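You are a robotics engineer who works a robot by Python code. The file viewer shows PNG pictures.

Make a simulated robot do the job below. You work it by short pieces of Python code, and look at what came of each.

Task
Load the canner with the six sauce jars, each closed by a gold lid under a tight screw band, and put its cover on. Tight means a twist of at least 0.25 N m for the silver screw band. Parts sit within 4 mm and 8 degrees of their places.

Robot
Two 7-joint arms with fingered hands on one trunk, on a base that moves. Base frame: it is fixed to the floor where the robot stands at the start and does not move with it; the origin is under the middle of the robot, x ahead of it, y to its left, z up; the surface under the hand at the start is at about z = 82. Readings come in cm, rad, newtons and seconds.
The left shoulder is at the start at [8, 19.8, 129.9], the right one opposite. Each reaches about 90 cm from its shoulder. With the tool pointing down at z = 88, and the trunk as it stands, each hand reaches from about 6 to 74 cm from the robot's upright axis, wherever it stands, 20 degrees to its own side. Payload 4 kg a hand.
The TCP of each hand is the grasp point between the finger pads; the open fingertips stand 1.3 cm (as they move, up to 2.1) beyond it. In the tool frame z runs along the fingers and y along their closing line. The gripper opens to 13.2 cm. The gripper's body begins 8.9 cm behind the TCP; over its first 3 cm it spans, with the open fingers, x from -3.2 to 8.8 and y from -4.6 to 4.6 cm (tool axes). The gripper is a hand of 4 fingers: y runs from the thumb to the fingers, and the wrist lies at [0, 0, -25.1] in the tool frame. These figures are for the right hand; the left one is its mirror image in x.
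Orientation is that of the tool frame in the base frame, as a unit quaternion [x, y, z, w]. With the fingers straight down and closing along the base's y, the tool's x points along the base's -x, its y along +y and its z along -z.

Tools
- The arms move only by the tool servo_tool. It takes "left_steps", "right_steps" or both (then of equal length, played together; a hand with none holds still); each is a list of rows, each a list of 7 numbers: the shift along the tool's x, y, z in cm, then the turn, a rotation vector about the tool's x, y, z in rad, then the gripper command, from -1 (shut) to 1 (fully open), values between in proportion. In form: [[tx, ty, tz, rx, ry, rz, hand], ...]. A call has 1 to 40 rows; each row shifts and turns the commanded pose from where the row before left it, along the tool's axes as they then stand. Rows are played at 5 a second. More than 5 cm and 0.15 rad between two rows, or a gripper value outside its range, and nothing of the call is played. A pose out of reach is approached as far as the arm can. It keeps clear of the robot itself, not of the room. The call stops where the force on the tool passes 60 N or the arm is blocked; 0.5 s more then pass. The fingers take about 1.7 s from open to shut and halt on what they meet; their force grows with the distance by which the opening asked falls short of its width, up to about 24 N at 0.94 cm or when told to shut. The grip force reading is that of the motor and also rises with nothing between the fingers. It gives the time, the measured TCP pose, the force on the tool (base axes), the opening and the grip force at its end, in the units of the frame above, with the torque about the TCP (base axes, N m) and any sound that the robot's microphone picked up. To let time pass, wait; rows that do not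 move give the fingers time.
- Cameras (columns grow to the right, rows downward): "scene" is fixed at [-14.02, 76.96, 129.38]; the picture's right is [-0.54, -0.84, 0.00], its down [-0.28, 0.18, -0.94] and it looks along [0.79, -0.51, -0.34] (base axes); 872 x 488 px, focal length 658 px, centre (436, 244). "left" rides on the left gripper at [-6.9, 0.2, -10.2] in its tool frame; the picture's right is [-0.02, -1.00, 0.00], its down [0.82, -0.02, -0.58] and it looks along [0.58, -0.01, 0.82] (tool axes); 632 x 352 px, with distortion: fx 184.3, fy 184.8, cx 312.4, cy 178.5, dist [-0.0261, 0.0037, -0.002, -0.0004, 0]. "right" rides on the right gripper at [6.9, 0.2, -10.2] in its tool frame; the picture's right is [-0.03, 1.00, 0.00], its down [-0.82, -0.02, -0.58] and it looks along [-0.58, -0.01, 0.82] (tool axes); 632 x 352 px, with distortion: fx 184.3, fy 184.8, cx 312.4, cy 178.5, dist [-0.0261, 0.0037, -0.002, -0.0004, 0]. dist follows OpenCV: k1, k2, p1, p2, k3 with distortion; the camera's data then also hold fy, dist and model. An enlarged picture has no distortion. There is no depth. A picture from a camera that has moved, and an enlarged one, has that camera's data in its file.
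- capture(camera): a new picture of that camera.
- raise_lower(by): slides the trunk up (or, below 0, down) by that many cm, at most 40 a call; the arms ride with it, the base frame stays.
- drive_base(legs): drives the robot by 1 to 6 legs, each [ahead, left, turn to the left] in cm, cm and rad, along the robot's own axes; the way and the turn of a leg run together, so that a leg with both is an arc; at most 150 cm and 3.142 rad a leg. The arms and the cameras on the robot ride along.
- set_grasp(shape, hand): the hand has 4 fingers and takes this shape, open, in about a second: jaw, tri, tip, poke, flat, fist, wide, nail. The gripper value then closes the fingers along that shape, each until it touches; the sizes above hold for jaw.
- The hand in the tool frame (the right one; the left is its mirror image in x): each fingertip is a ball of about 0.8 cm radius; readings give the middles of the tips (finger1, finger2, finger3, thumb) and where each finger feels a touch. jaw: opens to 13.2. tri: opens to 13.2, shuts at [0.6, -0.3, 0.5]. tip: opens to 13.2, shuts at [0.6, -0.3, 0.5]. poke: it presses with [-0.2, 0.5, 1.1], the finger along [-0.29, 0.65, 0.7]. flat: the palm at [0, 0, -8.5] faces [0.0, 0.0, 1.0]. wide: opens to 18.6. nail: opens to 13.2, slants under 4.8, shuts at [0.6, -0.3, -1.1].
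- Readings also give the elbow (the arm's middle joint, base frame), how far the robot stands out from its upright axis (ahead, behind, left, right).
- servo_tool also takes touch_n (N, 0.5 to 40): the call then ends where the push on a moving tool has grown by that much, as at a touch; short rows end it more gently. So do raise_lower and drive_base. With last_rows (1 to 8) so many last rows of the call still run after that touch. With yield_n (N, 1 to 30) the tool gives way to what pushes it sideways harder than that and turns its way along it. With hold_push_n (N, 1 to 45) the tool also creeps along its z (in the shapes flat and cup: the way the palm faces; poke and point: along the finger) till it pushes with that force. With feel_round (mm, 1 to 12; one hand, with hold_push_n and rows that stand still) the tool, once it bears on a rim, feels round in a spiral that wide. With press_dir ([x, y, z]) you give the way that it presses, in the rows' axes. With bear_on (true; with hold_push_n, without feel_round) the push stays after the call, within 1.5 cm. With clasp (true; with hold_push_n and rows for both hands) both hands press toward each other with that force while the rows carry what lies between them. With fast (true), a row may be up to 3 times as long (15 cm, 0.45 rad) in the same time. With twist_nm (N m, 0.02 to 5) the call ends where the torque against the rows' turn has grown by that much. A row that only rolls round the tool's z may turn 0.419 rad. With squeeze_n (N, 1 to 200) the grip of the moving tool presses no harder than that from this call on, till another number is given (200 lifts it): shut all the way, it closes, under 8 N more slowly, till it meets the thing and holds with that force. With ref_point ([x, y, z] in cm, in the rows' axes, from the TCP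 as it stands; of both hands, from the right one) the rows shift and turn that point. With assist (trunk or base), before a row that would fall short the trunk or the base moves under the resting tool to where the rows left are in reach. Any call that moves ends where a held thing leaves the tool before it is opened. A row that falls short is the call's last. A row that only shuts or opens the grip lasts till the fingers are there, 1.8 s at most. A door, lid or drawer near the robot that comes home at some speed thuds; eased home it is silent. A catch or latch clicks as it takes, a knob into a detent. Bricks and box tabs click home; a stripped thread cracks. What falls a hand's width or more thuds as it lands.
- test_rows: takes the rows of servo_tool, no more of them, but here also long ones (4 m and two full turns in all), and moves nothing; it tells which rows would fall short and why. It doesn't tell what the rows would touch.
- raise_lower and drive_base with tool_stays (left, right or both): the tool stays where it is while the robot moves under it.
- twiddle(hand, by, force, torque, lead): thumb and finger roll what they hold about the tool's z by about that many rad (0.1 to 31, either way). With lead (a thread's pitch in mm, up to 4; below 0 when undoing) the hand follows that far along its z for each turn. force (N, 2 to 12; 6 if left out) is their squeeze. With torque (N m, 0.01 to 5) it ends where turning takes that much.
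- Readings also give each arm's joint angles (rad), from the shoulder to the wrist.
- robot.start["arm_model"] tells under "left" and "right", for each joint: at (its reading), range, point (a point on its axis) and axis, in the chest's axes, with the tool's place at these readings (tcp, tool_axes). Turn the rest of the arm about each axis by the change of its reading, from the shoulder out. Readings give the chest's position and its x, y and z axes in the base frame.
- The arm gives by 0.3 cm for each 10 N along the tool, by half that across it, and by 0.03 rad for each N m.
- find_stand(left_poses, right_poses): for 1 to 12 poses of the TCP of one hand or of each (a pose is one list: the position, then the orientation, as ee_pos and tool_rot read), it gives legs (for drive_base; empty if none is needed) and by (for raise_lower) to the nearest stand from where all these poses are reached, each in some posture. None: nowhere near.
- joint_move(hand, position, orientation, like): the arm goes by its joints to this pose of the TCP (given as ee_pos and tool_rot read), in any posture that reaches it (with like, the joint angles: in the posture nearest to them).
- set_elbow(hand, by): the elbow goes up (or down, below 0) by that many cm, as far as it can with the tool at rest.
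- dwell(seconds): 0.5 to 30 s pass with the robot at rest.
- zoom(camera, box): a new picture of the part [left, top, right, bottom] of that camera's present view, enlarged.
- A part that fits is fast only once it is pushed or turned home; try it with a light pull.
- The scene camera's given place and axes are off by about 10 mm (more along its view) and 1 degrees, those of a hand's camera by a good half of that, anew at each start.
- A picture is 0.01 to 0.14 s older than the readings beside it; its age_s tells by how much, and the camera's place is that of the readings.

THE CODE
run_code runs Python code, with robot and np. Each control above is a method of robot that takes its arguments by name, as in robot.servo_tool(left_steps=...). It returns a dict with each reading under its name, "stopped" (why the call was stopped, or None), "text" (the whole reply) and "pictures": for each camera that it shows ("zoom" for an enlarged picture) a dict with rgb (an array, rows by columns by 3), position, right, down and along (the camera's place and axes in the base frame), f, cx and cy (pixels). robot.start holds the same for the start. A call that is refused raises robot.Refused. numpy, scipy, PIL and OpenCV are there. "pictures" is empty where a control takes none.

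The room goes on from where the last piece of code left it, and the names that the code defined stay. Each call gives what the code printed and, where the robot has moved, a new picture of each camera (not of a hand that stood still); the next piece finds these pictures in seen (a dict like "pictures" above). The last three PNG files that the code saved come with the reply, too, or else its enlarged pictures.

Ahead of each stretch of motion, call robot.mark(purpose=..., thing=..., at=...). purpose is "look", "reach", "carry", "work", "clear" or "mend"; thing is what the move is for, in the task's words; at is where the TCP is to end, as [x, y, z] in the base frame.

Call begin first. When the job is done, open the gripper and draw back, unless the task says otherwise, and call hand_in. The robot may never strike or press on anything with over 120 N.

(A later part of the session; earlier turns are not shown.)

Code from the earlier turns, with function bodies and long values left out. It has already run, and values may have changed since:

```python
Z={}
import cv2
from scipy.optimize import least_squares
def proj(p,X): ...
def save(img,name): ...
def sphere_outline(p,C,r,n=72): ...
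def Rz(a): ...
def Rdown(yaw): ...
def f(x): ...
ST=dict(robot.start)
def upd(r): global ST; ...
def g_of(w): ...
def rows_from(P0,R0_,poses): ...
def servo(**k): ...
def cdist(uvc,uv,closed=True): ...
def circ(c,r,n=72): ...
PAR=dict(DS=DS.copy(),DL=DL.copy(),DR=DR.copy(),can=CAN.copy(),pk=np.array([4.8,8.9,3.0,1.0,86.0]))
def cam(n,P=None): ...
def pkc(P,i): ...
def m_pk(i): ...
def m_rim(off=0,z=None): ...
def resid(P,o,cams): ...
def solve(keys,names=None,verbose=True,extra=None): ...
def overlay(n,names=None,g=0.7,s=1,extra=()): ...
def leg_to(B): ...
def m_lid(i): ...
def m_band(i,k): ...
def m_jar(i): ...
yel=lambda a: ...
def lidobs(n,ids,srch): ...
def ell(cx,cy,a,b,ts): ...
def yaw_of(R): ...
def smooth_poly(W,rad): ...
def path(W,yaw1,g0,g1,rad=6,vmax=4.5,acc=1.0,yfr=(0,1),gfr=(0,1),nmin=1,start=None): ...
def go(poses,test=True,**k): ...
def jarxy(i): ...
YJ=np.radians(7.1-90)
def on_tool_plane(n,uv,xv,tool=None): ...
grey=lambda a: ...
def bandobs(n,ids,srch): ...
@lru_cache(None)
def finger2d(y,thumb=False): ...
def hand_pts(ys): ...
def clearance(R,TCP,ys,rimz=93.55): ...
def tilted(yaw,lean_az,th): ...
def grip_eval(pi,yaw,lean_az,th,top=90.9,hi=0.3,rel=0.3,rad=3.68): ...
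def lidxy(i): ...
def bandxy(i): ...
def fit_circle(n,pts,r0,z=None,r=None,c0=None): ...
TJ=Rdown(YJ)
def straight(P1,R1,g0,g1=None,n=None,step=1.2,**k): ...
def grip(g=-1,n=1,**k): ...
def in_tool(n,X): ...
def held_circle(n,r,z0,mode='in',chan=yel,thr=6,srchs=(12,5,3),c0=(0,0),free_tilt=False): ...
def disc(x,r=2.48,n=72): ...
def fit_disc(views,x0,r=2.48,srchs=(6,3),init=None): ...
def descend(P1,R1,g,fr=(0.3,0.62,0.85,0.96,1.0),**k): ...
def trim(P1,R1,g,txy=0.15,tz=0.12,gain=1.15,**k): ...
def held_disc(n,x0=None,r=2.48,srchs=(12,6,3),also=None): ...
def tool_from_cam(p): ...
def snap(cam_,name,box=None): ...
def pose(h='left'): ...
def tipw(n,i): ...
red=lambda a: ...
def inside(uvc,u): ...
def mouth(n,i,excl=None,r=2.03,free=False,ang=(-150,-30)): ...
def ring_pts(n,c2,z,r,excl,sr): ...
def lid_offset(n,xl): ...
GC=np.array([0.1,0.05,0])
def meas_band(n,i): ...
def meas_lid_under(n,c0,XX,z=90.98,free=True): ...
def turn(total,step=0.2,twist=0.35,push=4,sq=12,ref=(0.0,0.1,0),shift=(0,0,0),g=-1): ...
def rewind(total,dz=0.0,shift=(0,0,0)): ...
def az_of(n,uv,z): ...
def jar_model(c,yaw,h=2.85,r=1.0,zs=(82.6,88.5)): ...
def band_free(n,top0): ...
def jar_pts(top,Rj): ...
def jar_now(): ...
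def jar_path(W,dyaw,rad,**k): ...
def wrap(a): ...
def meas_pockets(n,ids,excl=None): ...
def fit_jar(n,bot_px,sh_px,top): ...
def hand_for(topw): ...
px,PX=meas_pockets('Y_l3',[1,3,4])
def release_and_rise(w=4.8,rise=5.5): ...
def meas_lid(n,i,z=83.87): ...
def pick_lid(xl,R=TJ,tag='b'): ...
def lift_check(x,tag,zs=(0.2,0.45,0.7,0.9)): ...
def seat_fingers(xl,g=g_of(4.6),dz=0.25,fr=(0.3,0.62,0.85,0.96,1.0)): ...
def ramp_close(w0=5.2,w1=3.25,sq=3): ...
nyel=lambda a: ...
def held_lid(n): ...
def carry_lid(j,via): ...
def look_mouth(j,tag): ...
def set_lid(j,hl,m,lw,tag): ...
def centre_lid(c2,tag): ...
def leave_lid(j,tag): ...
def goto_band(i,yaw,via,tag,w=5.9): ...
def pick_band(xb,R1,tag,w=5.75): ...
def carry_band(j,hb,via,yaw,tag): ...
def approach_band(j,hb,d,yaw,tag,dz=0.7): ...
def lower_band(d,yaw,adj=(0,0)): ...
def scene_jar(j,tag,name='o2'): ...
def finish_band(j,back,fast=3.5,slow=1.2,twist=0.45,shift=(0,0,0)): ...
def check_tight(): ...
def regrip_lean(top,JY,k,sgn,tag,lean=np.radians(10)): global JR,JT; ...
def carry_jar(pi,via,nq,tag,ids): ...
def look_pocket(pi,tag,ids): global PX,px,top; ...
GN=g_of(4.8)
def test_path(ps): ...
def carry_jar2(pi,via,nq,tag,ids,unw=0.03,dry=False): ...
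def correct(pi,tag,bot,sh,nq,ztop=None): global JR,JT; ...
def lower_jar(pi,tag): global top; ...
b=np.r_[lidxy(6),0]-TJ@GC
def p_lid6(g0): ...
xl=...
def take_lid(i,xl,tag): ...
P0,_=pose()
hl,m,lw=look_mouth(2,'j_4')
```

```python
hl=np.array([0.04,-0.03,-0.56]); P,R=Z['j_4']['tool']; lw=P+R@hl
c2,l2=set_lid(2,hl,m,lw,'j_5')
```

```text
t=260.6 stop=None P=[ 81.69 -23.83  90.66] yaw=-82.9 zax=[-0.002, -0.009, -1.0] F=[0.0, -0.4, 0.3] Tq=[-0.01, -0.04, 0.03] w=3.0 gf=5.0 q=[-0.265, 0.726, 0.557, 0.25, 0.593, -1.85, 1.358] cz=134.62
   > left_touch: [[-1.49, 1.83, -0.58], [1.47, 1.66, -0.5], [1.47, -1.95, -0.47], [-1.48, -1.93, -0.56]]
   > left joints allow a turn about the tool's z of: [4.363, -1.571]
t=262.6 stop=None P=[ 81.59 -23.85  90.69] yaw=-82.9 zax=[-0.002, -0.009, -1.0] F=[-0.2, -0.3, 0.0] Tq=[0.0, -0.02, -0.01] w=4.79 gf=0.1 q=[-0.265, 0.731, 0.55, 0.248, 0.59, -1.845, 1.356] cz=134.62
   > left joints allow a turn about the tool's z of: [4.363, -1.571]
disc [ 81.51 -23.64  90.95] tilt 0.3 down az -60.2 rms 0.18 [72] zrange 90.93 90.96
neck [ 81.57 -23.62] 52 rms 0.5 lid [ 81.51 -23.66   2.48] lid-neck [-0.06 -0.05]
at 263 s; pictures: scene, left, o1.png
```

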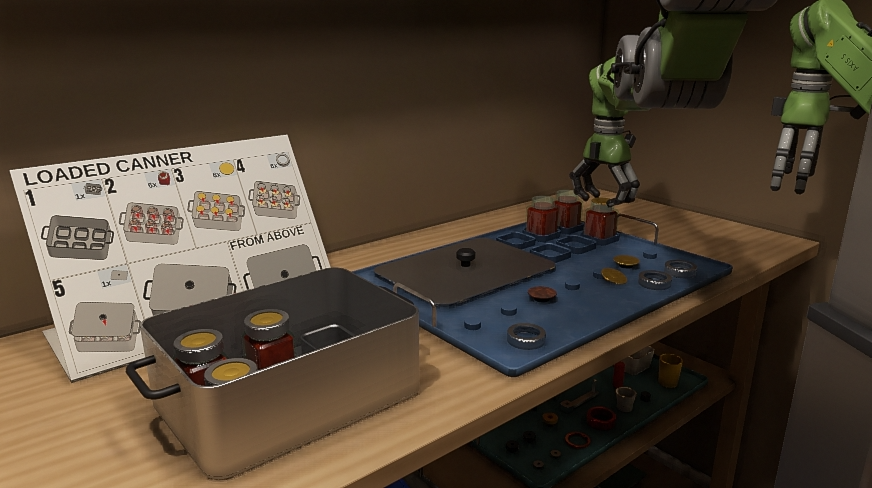

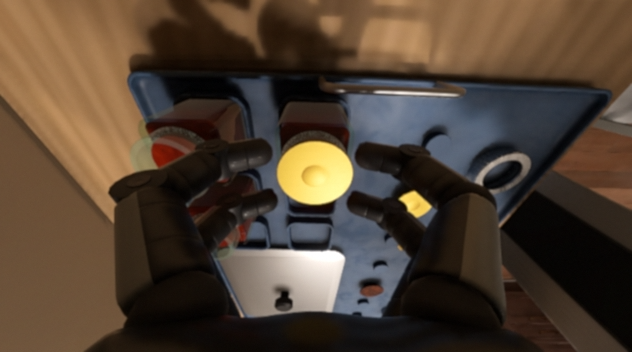

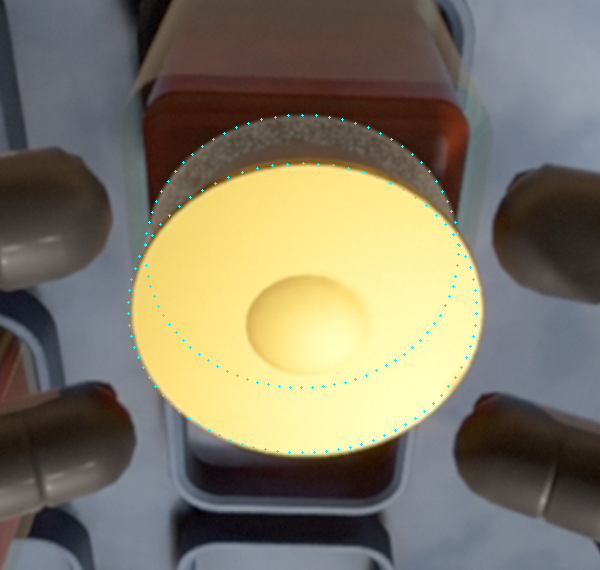

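```python
def leave_lid2(j,tag):
    robot.mark(purpose='clear',thing='gold lid',at=[*jarxy(j),94.5])
    P0,Ra=pose()
    r=go([(P0+[0,0,0.4],Ra,g_of(4.8)),(P0+[0,0,1.2],Ra,g_of(4.9)),(np.r_[P0[:2],92.9],Ra,g_of(5.4)),(np.r_[P0[:2],94.0],Ra,g_of(6.5)),(np.r_[P0[:2],94.5],Ra,g_of(8))])
    snap('left',tag,[235,80,405,220]); x=fit_disc([tag],np.r_[jarxy(j),91.0,0,0],srchs=(12,5,3)); c2,l2=lid_offset(tag,x)
    return c2,l2,x
c2,l2,x=leave_lid2(2,'j_7'); LOFF=l2[:2]-c2
yw=np.radians(-18); R1=Rdown(yw); b=np.r_[bandxy(0),0]-R1@GC
via=[np.array([69,13,93.5])]
t=test_path(path(via+[np.r_[b[:2],89.0],np.r_[b[:2],86.6]],yw,1,g_of(5.9),rad=[7]*len(via)+[2.5],yfr=(0,0.8),gfr=(0,0.7),acc=0.8)+[(np.r_[b[:2],84.2],R1,g_of(5.9))]); print(t)
if t.startswith('every') and np.hypot(*LOFF)<0.13: xb=goto_band(0,yw,via,'j_8')
```

```text
t=264.1 stop=None P=[ 81.67 -24.01  94.37] yaw=-82.9 zax=[-0.002, -0.009, -1.0] F=[-0.2, 0.4, 0.1] Tq=[0.01, 0.01, -0.05] w=8.42 gf=0.1 q=[-0.267, 0.703, 0.637, 0.29, 0.661, -1.988, 1.429] cz=134.62
   > left joints allow a turn about the tool's z of: [4.538, -1.571]
disc [ 81.6  -23.75  90.81] tilt 0.2 down az -4.2 rms 0.15 [72] zrange 90.8 90.82
neck [ 81.66 -23.75] 49 rms 0.49 lid [ 81.61 -23.84   2.45] lid-neck [-0.05 -0.08]
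every row is in reach
t=270.3 stop=None P=[54.35 18.97 86.79] yaw=-17.6 zax=[-0.002, 0.002, -1.0] F=[-0.2, -0.4, -0.1] Tq=[0.0, 0.01, 0.01] w=5.95 gf=0.1 q=[0.731, -0.66, 0.52, 2.082, 1.002, -2.525, 1.92] cz=134.59
   > left joints allow a turn about the tool's z of: [5.061, -0.349]
band [54.5  19.34 84.12] vs model [-0.02  0.18] 69 69 med 0.98
at 270 s; pictures: scene, left, o1.png
```

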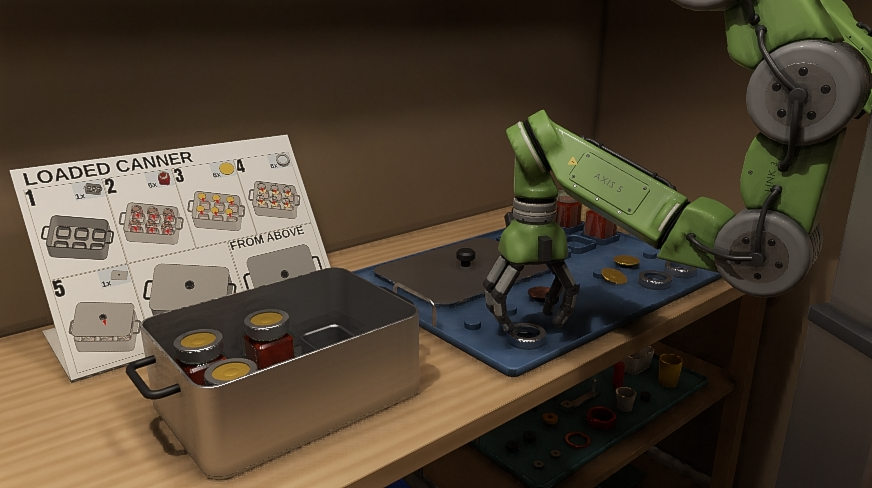

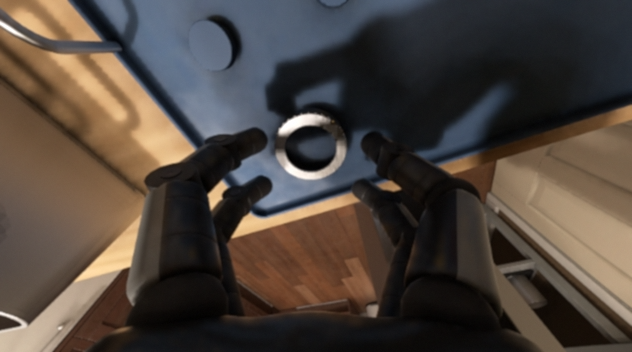

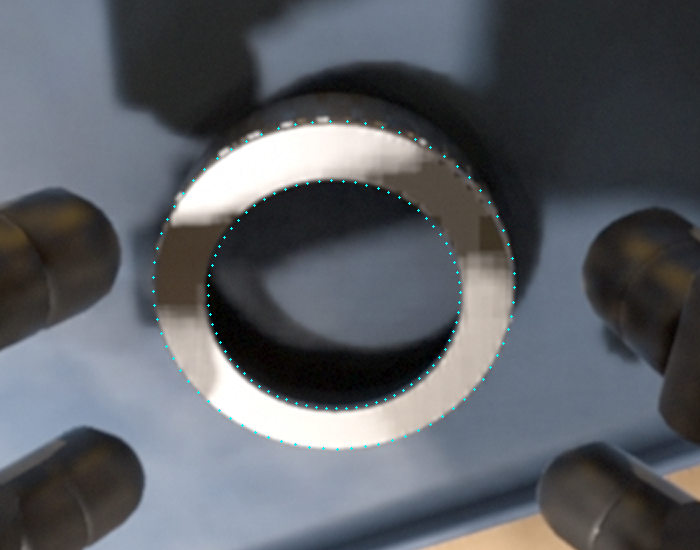

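```python
hb=pick_band(xb,Rdown(yw),'j_9'); print(hb)
YS=np.radians(-3); R1=Rdown(YS); tgt=jarxy(2)-(R1@np.r_[hb[:2],0])[:2]; P0,_=pose()
via=[np.r_[P0[:2],87.5],np.array([68,10,94.5])]
t=test_path(path(via+[np.r_[tgt,95.3],np.r_[tgt,94.3]],YS,-1,-1,rad=[2]+[6]*(len(via)-1)+[3],yfr=(0.2,0.9),acc=0.8)); print(t)
ok=len(ST['left_touch'])==4 and all(hasattr(a,'__len__') and len(a)==3 for a in ST['left_touch']) and np.degrees(np.abs(hb[3:]).max())<2.5 and abs(hb[2])<0.25
if ok and t.startswith('every'): hb,d=carry_band(2,hb,via,YS,'j_10')
```

```text
t=271.6 stop=None P=[54.42 19.29 84.37] yaw=-18.1 zax=[-0.003, 0.005, -1.0] F=[-0.3, -0.5, 0.9] Tq=[0.01, 0.01, -0.02] w=5.77 gf=0.0 q=[0.737, -0.614, 0.429, 2.059, 0.904, -2.395, 1.806] cz=134.59
   > left joints allow a turn about the tool's z of: [4.887, -1.222]
held band [-0.1   0.04  0.03] tilt deg [-0.31 -0.44] 84 90 med 0.76
t=273.0 stop=None P=[54.44 19.3  84.38] yaw=-18.1 zax=[-0.001, 0.004, -1.0] F=[0.1, -0.1, -0.2] Tq=[-0.03, -0.02, 0.02] w=3.89 gf=8.7 q=[0.737, -0.614, 0.429, 2.059, 0.904, -2.395, 1.806] cz=134.59
   > left_touch: [[-1.61, 2.26, 0.53], [1.52, 2.46, 0.55], [1.55, -2.3, 0.49], [-1.6, -2.37, 0.47]]
   > left joints allow a turn about the tool's z of: [4.887, -1.222]
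tips [[-1.8, 2.78, 0.49], [1.77, 2.79, 0.5], [1.81, -2.74, 0.47], [-1.88, -2.65, 0.45]]
held band [-0.08  0.07 -0.04] tilt deg [-0.03 -0.38] 45 90 med 0.54
[-0.08  0.07 -0.04 -0.   -0.01]
every row is in reach
t=277.7 stop=None P=[ 81.44 -23.66  94.44] yaw=-3.1 zax=[0.002, 0.004, -1.0] F=[0.1, 0.7, -1.1] Tq=[0.0, 0.02, -0.04] w=3.99 gf=9.9 q=[-0.271, 0.695, 0.513, 0.497, 0.717, -2.107, 2.89] cz=134.69
   > left_touch: [[-1.51, 2.26, 0.42], [1.46, 2.3, 0.46], [1.64, -2.33, 0.5], [-1.58, -2.27, 0.49]]
   > left joints allow a turn about the tool's z of: [5.934, -0.175]
held band [-0.02  0.12  0.03] tilt deg [ 2.05 -0.03] 39 63 med 0.82
lid under [ 81.53 -23.63  90.94] 96 med 0.39
band-lid [-0.01  0.2   3.38]
at 278 s; pictures: scene, left, o1.png
```

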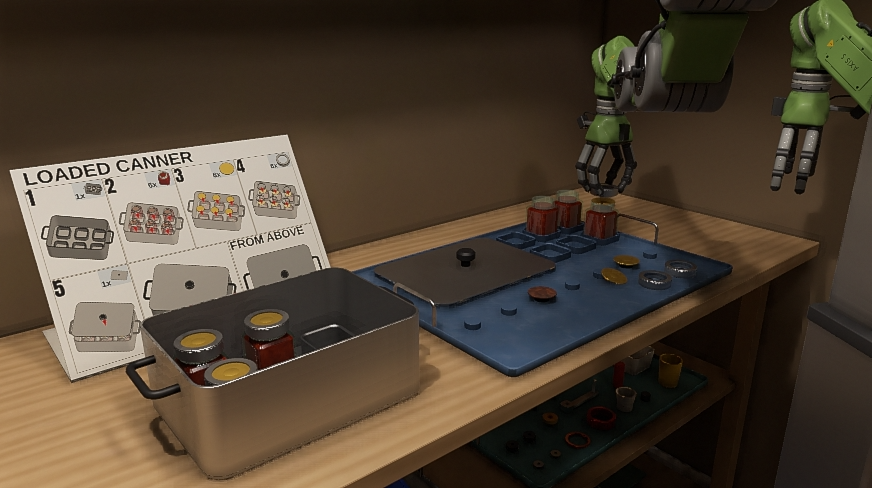

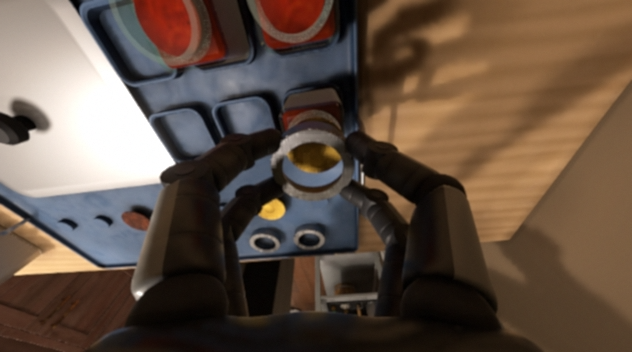

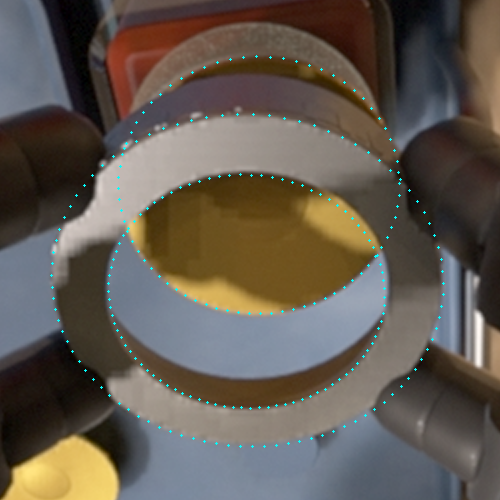

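```python
hb,d=approach_band(2,hb,d,YS,'j_11',dz=0.8)
```

```text
t=278.8 stop=None P=[ 81.65 -23.88  93.61] yaw=-2.6 zax=[0.004, -0.006, -1.0] F=[-0.3, 0.5, 0.3] Tq=[-0.01, 0.09, -0.01] w=3.99 gf=9.2 q=[-0.269, 0.703, 0.487, 0.497, 0.702, -2.068, 2.876] cz=134.69
   > left_touch: [[-1.6, 2.31, 0.59], [1.47, 2.24, 0.49], [1.55, -2.25, 0.43], [-1.62, -2.35, 0.49]]
   > left joints allow a turn about the tool's z of: [5.934, -0.175]
held band [-0.15  0.09 -0.14] tilt deg [ 0.1  -0.95] 41 66 med 0.6
lid under [ 81.4  -23.63  90.96] 61 med 0.26
band-lid [ 0.27 -0.01  2.84]
at 279 s; pictures: scene, left, o1.png, o2.png
```

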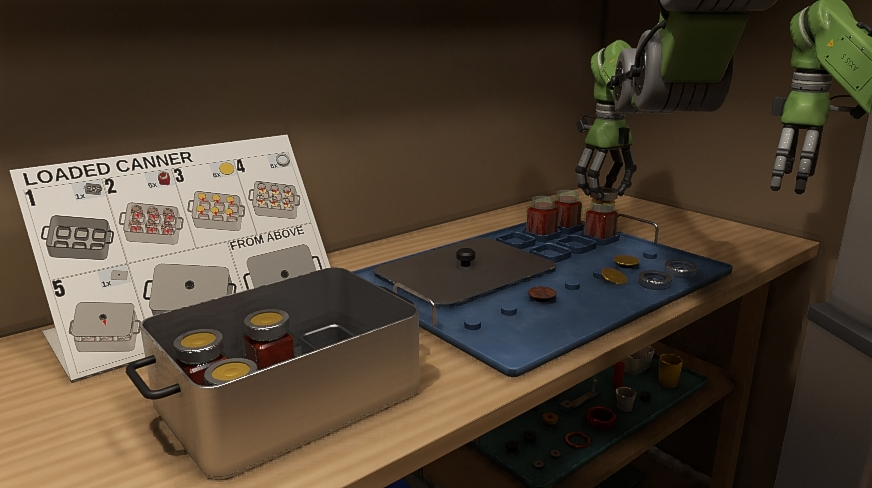

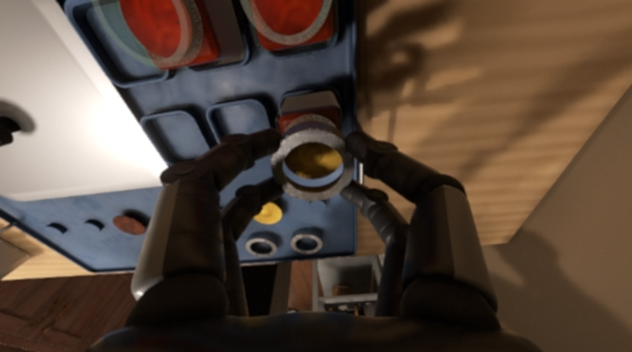

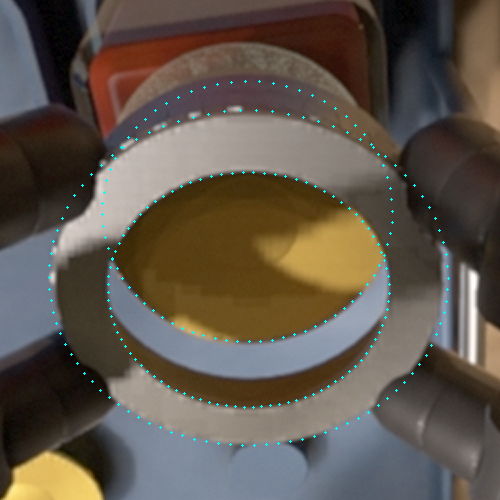

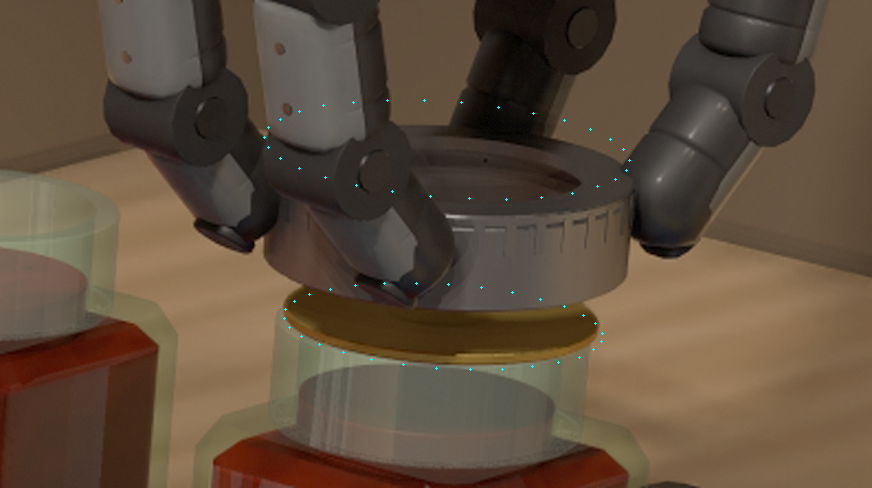

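```python
d=np.array([0.17,0.0,2.6])
r,ex=lower_band(d,YS,adj=(0.03,0.04))
scene_jar(2,'j_12')
```

```text
t=280.7 stop=stopped in row 7 (left hand): the force on the tool changed by as much as was asked; the commanded pose now lies on the row's line, as far along as the tool got P=[ 81.24 -23.77  92.3 ] yaw=-3.3 zax=[0.002, -0.0, -1.0] F=[1.2, -1.2, -3.2] Tq=[0.01, -0.02, 0.02] w=4.01 gf=9.8 q=[-0.271, 0.695, 0.469, 0.499, 0.681, -2.04, 2.85] cz=134.7
   > left_touch: [[-1.57, 2.28, 0.56], [1.45, 2.3, 0.53], [1.63, -2.27, 0.51], [-1.61, -2.28, 0.51]]
   > left joints allow a turn about the tool's z of: [5.934, -0.175]
   > stopped in row 7 (left hand): the force on the tool changed by as much as was asked; the commanded pose now lies on the row's line, as far along as the tool got
went down 1.3722876141176812 expected 1.6 z 92.29268461469965 92.3
at 281 s; pictures: scene, left, o2.png
```

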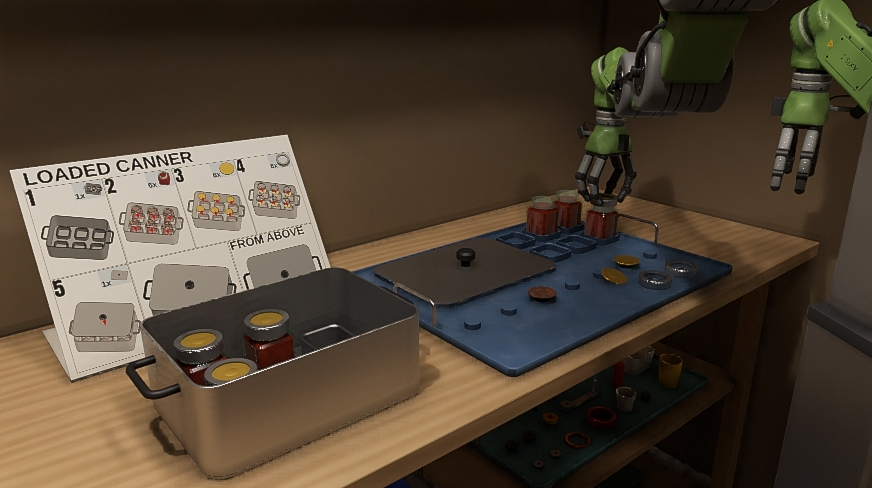

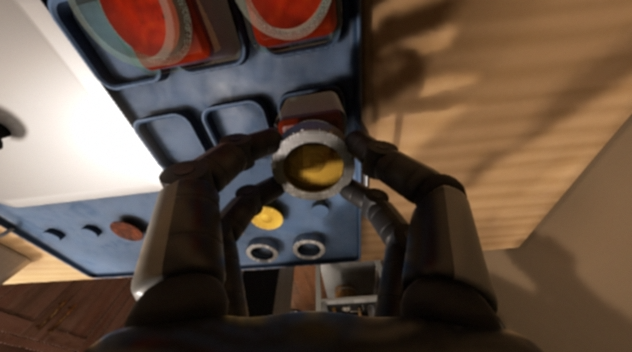

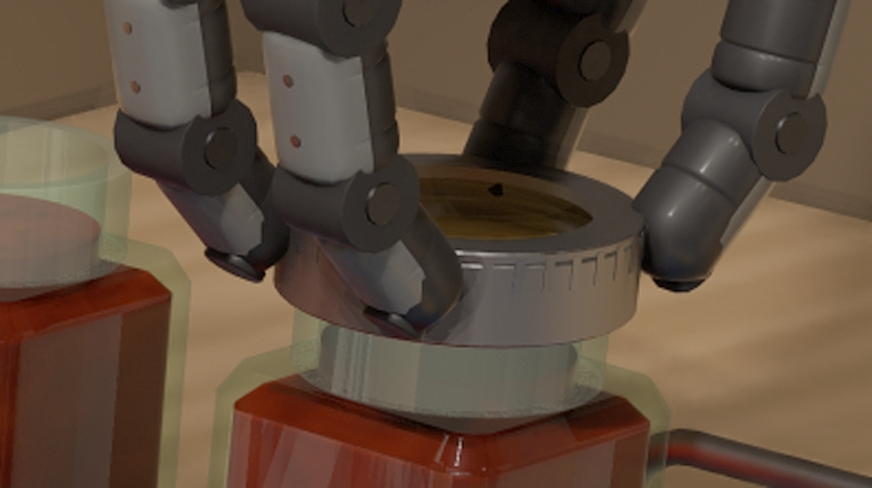

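```python
robot.mark(purpose='work',thing='silver screw band',at=[*jarxy(2),91.2])
z0=pose()[0][2]
r=turn(5.9,step=0.25,ref=(0.0,0.1,0)); print('sank',z0-pose()[0][2])
scene_jar(2,'j_13')
snap('left','j_13b',[235,100,405,240]); top=band_free('j_13b',np.r_[jarxy(2),91.7]); print(top[:2]-jarxy(2))
```

```text
t=286.0 stop=None P=[ 81.53 -23.75  91.69] yaw=18.5 zax=[0.007, -0.003, -1.0] F=[3.6, -1.1, 2.5] Tq=[0.0, -0.02, 0.02] w=4.04 gf=12.2 q=[-0.271, 0.82, 0.073, 0.841, 0.744, -2.145, -2.99] cz=134.68
   > left_touch: [[-1.65, 2.35, 0.52], [1.54, 2.29, 0.38], [1.63, -2.26, 0.52], [-1.63, -2.26, 0.38]]
   > left joints allow a turn about the tool's z of: [0.0, -6.109]
tips [[-1.88, 2.68, 0.37], [1.83, 2.7, 0.4], [1.84, -2.68, 0.53], [-1.88, -2.65, 0.45]]
sank 0.6963482796230522
band top [ 81.5  -23.74  91.57] in tool [-0.04  0.04  0.03] 66 32 med 0.45
[-0.08 -0.15]
at 286 s; pictures: scene, left, o2.png
```

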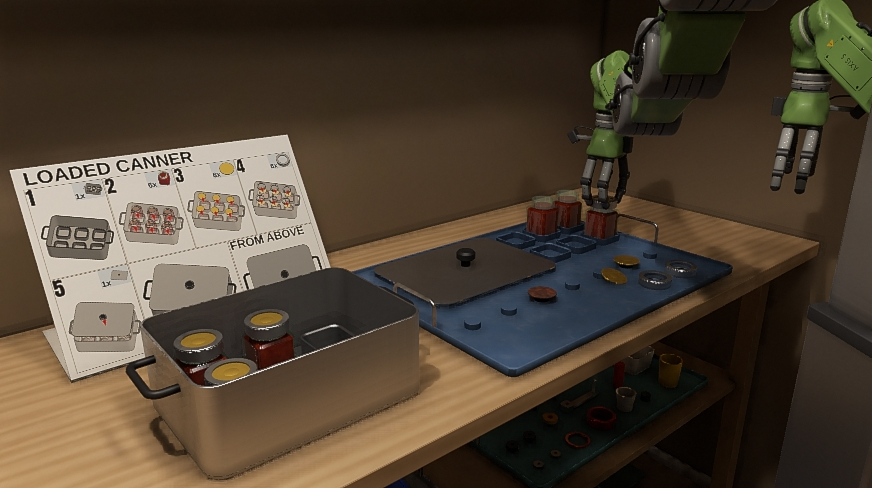

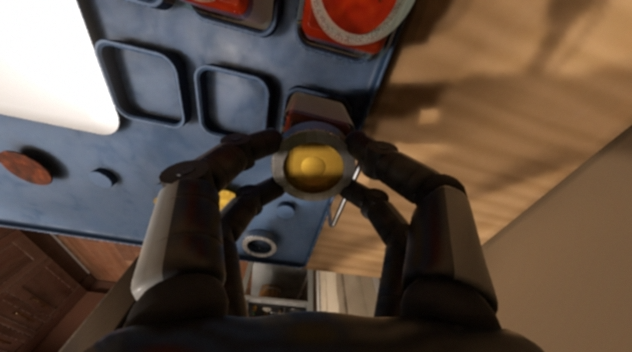

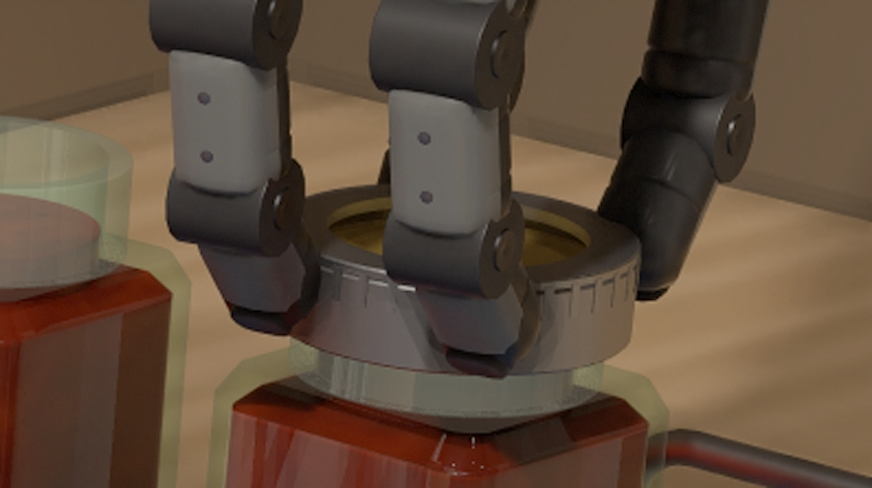

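```python
r=finish_band(2,5.2,shift=(0.17,0.03,-0.15))
if r['stopped'] and 'torque' in r['stopped']: r=check_tight()
scene_jar(2,'j_14')
snap('left','j_15',[235,70,405,240]); P,R=Z['j_15']['tool']; top=band_free('j_15',np.r_[jarxy(2),91.25])
ex=jar_pts(top,Rz(np.radians(4.0))); save(overlay('j_15',s=2,g=.5,extra=ex[:2]),'o1')
```

```text
t=290.2 stop=None P=[ 81.62 -23.66  91.39] yaw=-43.2 zax=[-0.003, 0.003, -1.0] F=[-0.3, -0.1, 0.0] Tq=[-0.02, -0.05, 0.01] w=5.46 gf=0.0 q=[-0.267, 0.709, 0.534, 0.34, 0.625, -1.93, 2.093] cz=134.68
   > left joints allow a turn about the tool's z of: [5.061, -0.873]
t=291.3 stop=None P=[ 81.62 -23.66  91.37] yaw=-43.4 zax=[-0.001, 0.003, -1.0] F=[-1.3, -0.7, 0.4] Tq=[0.03, 0.02, 0.01] w=4.18 gf=12.3 q=[-0.267, 0.71, 0.532, 0.34, 0.625, -1.93, 2.091] cz=134.68
   > left_touch: [[-1.51, 2.37, 0.43], [1.48, 2.29, 0.46], [1.51, -2.39, 0.55], [-1.49, -2.33, 0.52]]
   > left joints allow a turn about the tool's z of: [5.061, -0.873]
tips [[-1.81, 2.94, 0.54], [1.86, 2.81, 0.55], [1.83, -2.69, 0.58], [-1.81, -2.8, 0.44]]
t=296.0 stop=stopped in row 20 (left hand): the torque grew by the amount asked; the commanded pose is now the measured one P=[ 81.77 -23.81  91.07] yaw=95.4 zax=[0.003, 0.003, -1.0] F=[-1.7, -2.0, 1.2] Tq=[-0.02, 0.03, 0.31] w=4.01 gf=11.9 q=[-0.269, 0.782, 0.227, 0.667, 0.688, -2.054, -1.705] cz=134.63
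   > left_touch: [[-1.57, 2.4, 0.54], [1.58, 2.24, 0.43], [1.48, -2.12, 0.53], [-1.56, -2.35, 0.48]]
   > left joints allow a turn about the tool's z of: [1.222, -4.887]
   > stopped in row 20 (left hand): the torque grew by the amount asked; the commanded pose is now the measured one
turned 3.864275214614504 sank 0.2446675223437751 [[-1.81, 2.94, 0.54], [1.72, 2.77, 0.4], [1.79, -2.59, 0.45], [-1.89, -2.7, 0.48]]
t=297.1 stop=stopped in row 3 (left hand): the torque grew by the amount asked; the commanded pose is now the measured one P=[ 81.79 -23.84  91.09] yaw=94.1 zax=[0.001, 0.001, -1.0] F=[-2.8, -1.2, -0.3] Tq=[-0.02, -0.01, 0.34] w=3.92 gf=11.3 q=[-0.269, 0.789, 0.22, 0.66, 0.686, -2.053, -1.728] cz=134.63
   > left_touch: [[-1.64, 2.47, 0.46], [1.57, 2.33, 0.37], [1.67, -2.23, 0.49], [-1.58, -2.21, 0.49]]
   > left joints allow a turn about the tool's z of: [1.222, -4.887]
   > stopped in row 3 (left hand): the torque grew by the amount asked; the commanded pose is now the measured one
band top [ 81.51 -23.82  91.29] in tool [-0.15  0.14 -0.32] 56 90 med 0.45
at 297 s; pictures: scene, left, o2.png, o1.png
```

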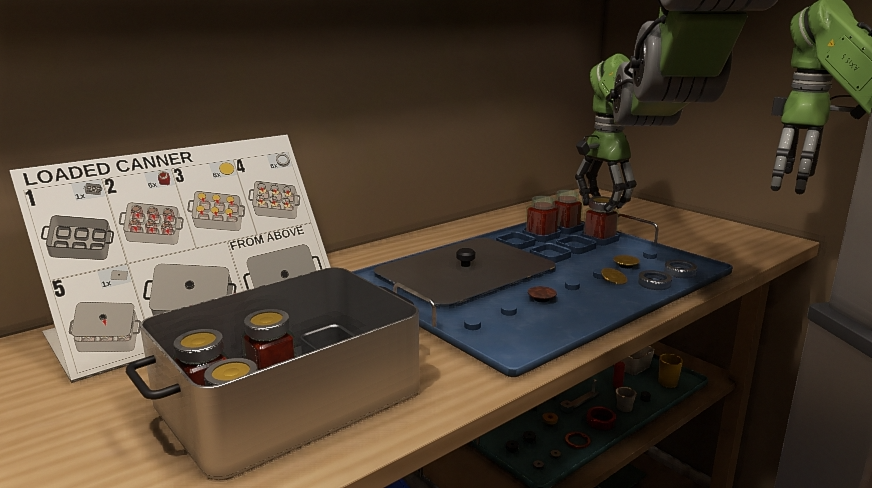

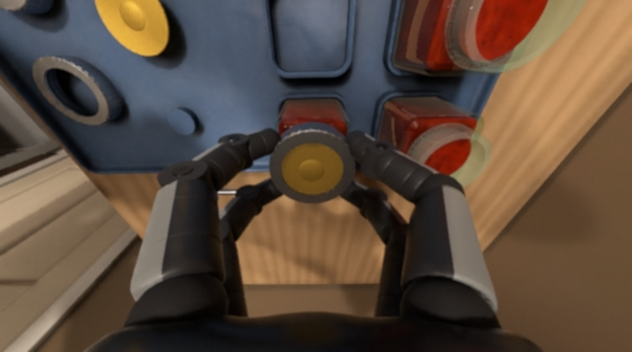

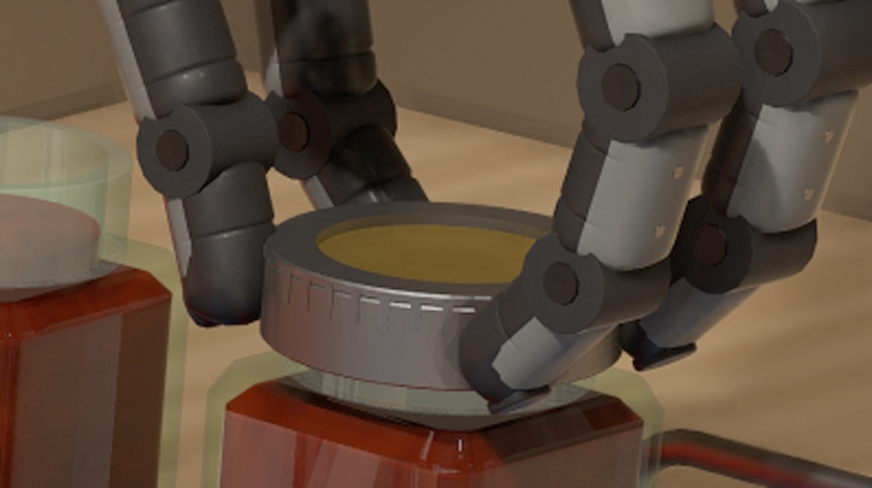

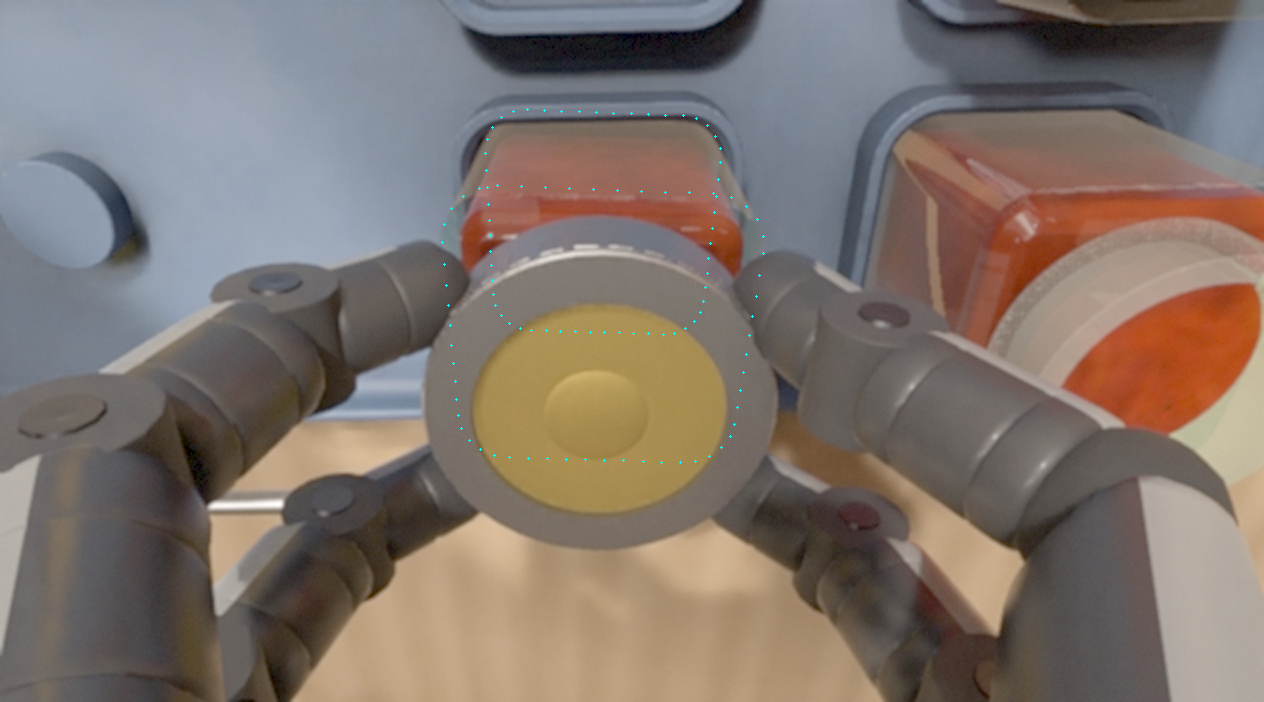

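```python
JT=R.T@(top-P); JR=R.T@Rz(np.radians(3.2))
def look_pocket(pi,tag,ids,box=[225,40,425,200]):
    global px,PX,top
    snap('left',tag,box); P,R=Z[tag]['tool']; top=band_free(tag,P+R@JT)
    ex=jar_pts(top,R@JR); c=cam(tag)
    hull=cv2.convexHull(np.vstack([proj(c,e) for e in ex[:2]]).astype(np.float32))[:,0]
    balls=[proj(c,sphere_outline(c,P+R@t,1.3,30)) for t in Z[tag]['tips']]
    px,PX=meas_pockets(tag,ids,excl=[hull]+balls)
    save(overlay(tag,s=2,extra=ex[:2]+PX),'o2')
    u=proj(cam(snap('left','tmp')),ex[0]); cu=u.mean(0); v0=u[:,1].min()
    snap('left',tag+'z',[int(cu[0]-52),int(v0-20),int(cu[0]+52),int(v0+38)]); save(overlay(tag+'z',s=2,g=.5,extra=[ex[0],ex[1],PX[pi]]),'o1')
    print('jar bottom',top-8.6*(R@JR)[:,2],'pocket',PX[pi].mean(0))
for via in ([np.array([82,22,104.4]),np.array([68,47,104.4])],[np.array([80,30,104.4])]):
    ps=carry_jar2(4,via,1,'j_16',[],dry=True)
    print([(p[0].round(1).tolist()) for p in ps[-10:]])
```

```text
31 every row is in reach
[[71.3, 40.8, 104.1], [68.6, 44.4, 104.1], [65.6, 47.7, 104.1], [61.9, 50.3, 104.1], [58.2, 52.2, 103.9], [55.8, 53.4, 101.9], [55.3, 53.7, 99.2], [55.3, 53.7, 97.1], [55.3, 53.7, 95.7], [55.3, 53.7, 95.0]]
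31 every row is in reach
[[70.2, 39.5, 104.1], [67.0, 42.6, 104.1], [63.8, 45.6, 104.1], [60.6, 48.7, 104.1], [57.6, 51.5, 103.9], [55.7, 53.3, 101.8], [55.3, 53.7, 99.1], [55.3, 53.7, 97.0], [55.3, 53.7, 95.7], [55.3, 53.7, 95.0]]
at 297 s; pictures: scene
```

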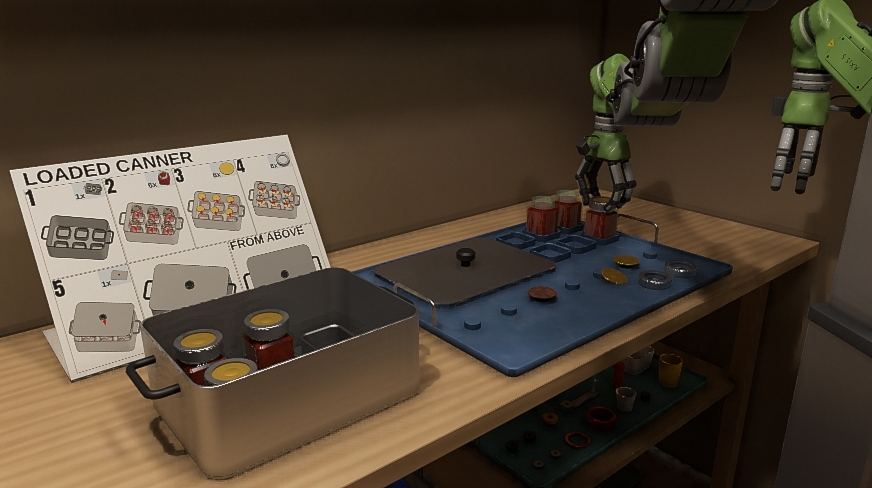

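```python
ps=carry_jar2(4,[np.array([81,24,104.4]),np.array([66,46,104.4])],1,'j_16',[],dry=True)
P0,Ra=pose(); rows=rows_from(P0,Rz(-0.009)@Ra,ps)
t=robot.test_rows(left_steps=rows)['text'].split('\n')[0]; print(t)
if t.startswith('every'):
    robot.mark(purpose='carry',thing='sauce jar',at=[*pkc(PAR,4),91.1])
    r=servo(left_steps=rows,squeeze_n=20); look_pocket(4,'j_16',[4,5])
```

```text
31 every row is in reach
every row is in reach
t=304.5 stop=None P=[55.08 53.68 95.03] yaw=-171.7 zax=[0.006, 0.0, -1.0] F=[-0.1, 0.0, -4.1] Tq=[-0.01, -0.02, 0.0] w=3.87 gf=20.5 q=[1.503, -0.047, 1.203, 0.712, 0.897, -2.375, -1.653] cz=134.96
   > left_touch: [[-1.57, 2.44, 0.41], [1.57, 2.29, 0.39], [1.54, -2.13, 0.57], [-1.59, -2.31, 0.52]]
   > left joints allow a turn about the tool's z of: [1.745, -4.887]
band top [54.96 53.56 95.34] in tool [-0.15  0.1  -0.33] 58 90 med 0.48
pockets offset [ 0.13 -0.15 -0.47] yaw 0.15 [16, 32] med 0.27
jar bottom [55.02 53.55 86.74] pocket [55.29 53.34 85.05]
at 305 s; pictures: scene, left, o2.png, o1.png
```

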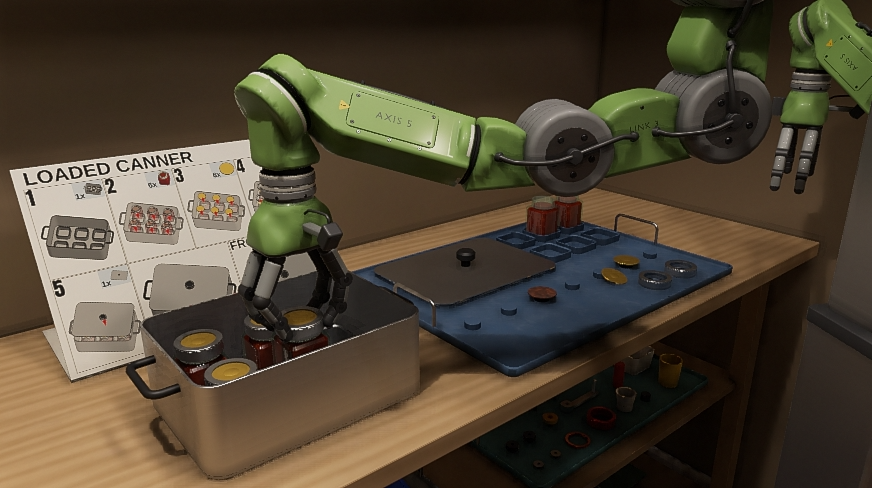

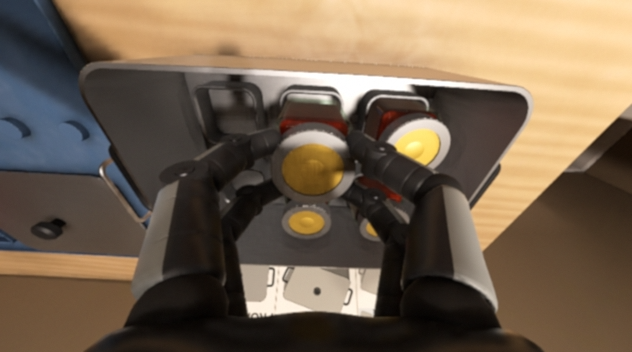

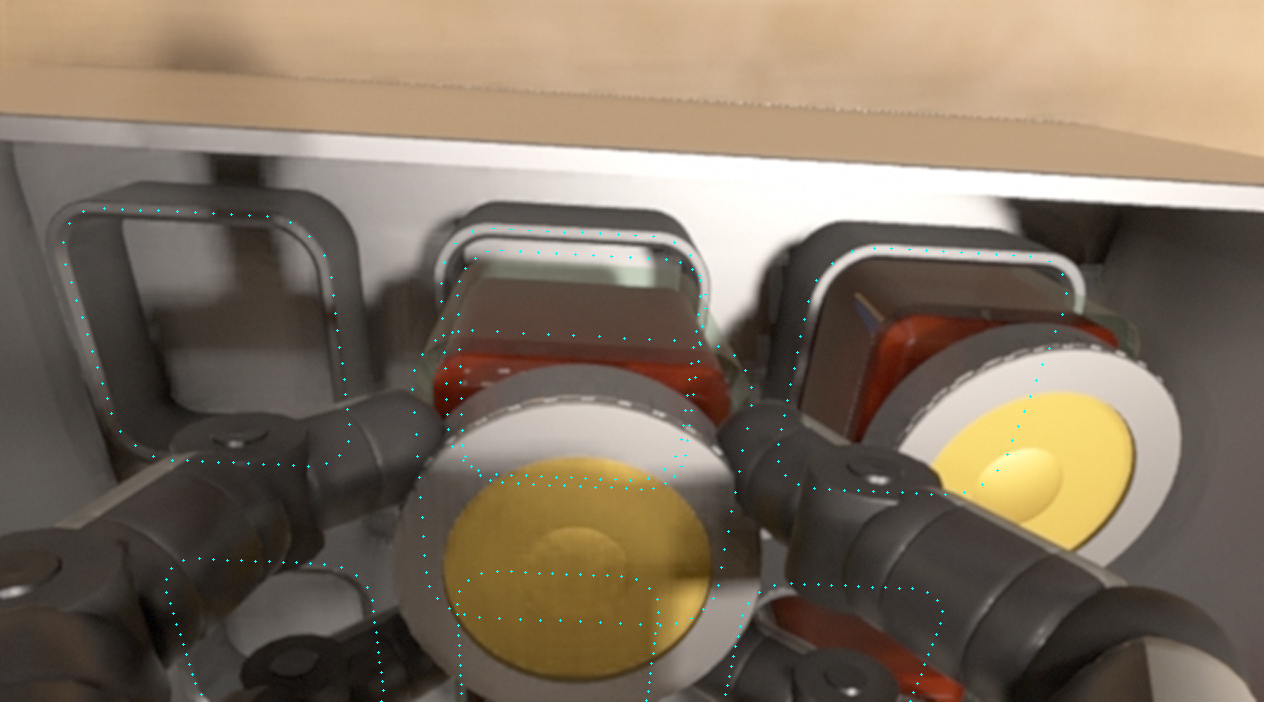

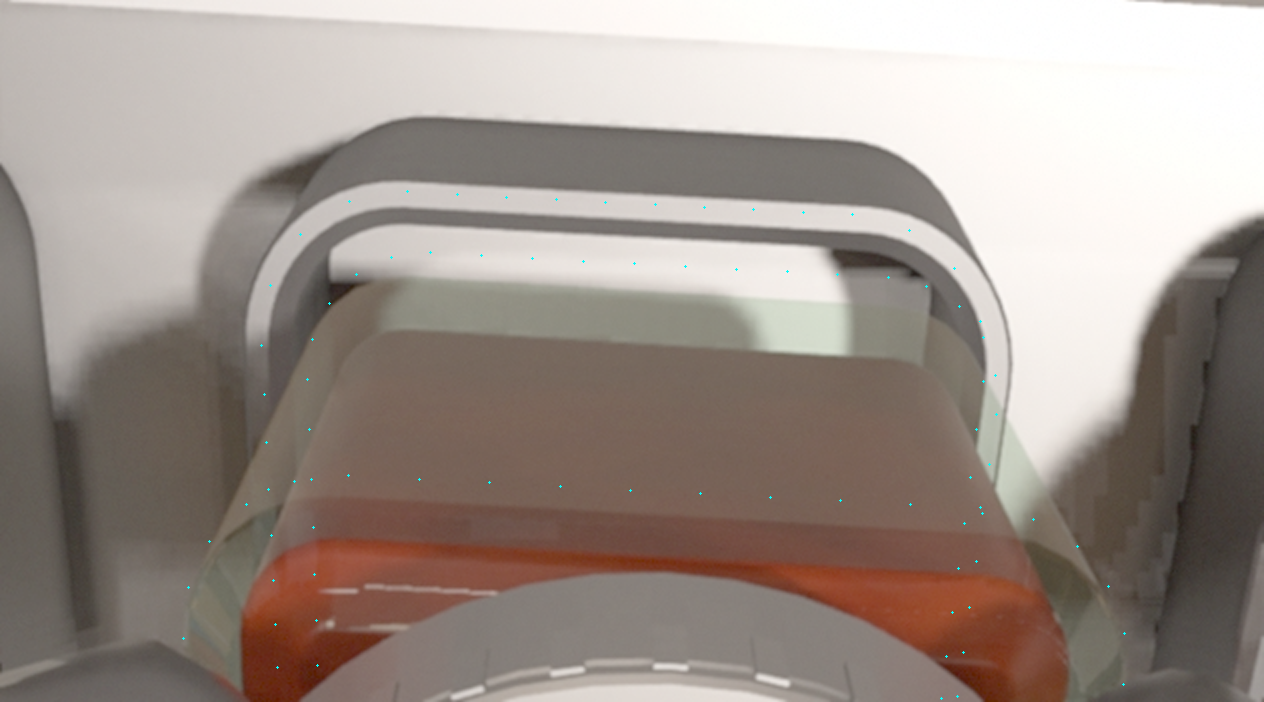

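```python
def fit_pocket_px(n,pi,pts,extra=None):
    c=cam(n); pts=np.array(pts)/2-.25
    def X(i,x):
        Q=m_pk(i)(PAR); c0=np.r_[PAR['can'][:2],0]; return (Q-c0)@Rz(x[3]).T+c0+x[:3]
    def f(y):
        o=[cdist(proj(c,X(pi,y)),pts),[y[2]/0.1,y[3]/0.003]]
        if extra:
            for (n2,i2,p2) in extra: o.append(cdist(proj(cam(n2),X(i2,y)),np.array(p2)/2-.25))
        return np.concatenate(o)
    s=least_squares(f,np.zeros(4),loss='soft_l1'); print('pocket offset',s.x[:3],np.degrees(s.x[3]),s.fun.round(1)); return s.x,[X(i,s.x) for i in range(6)]
px,PX=fit_pocket_px('j_16z',4,[(257,400),(258,320),(300,234),(400,194),(600,202),(850,217),(940,250),(997,350),(990,440)],
  extra=[('j_16',3,[(817,305),(840,265),(900,248),(1020,257),(1068,275),(1078,300)]),('j_16',5,[(58,245),(68,218),(120,207),(260,215),(318,255),(335,350),(85,345)])])
T,Rt=correct(4,'j_16',[(325,308),(350,287),(390,279),(600,289),(800,300),(890,306),(930,317),(962,345)],[(330,498),(600,513),(900,530),(225,535),(190,610),(1060,555),(1120,650)],1)
```

```text
pocket offset [ 0.05 -0.13  0.01] -0.0016806104197636244 [ 1.7  2.   0.2 -0.2  0.4 -0.2 -0.2  1.5  0.6  0.1 -0.  -1.2 -0.2  1.2  0.  -1.5  0.  -2.6 -1.3  0.4  0.2 -0.5 -0.5 -2.2]
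rot deg [-0.27 -1.31 -0.83] res [ 5.1  3.9 -0.9 -2.  -0.9 -0.   1.5  1.3 -4.1 -4.6 -4.1 -0.7 -0.5 -1.3 -0.1 -0.1 -0.5 -0.3] bottom [55.21 53.51 86.74] axis [-0.03  0.01  1.  ] yaw 96.4
move [ 0.24 -0.19 -0.41] rot [0.33 1.67 0.81]
at 305 s; pictures: o3.png
```

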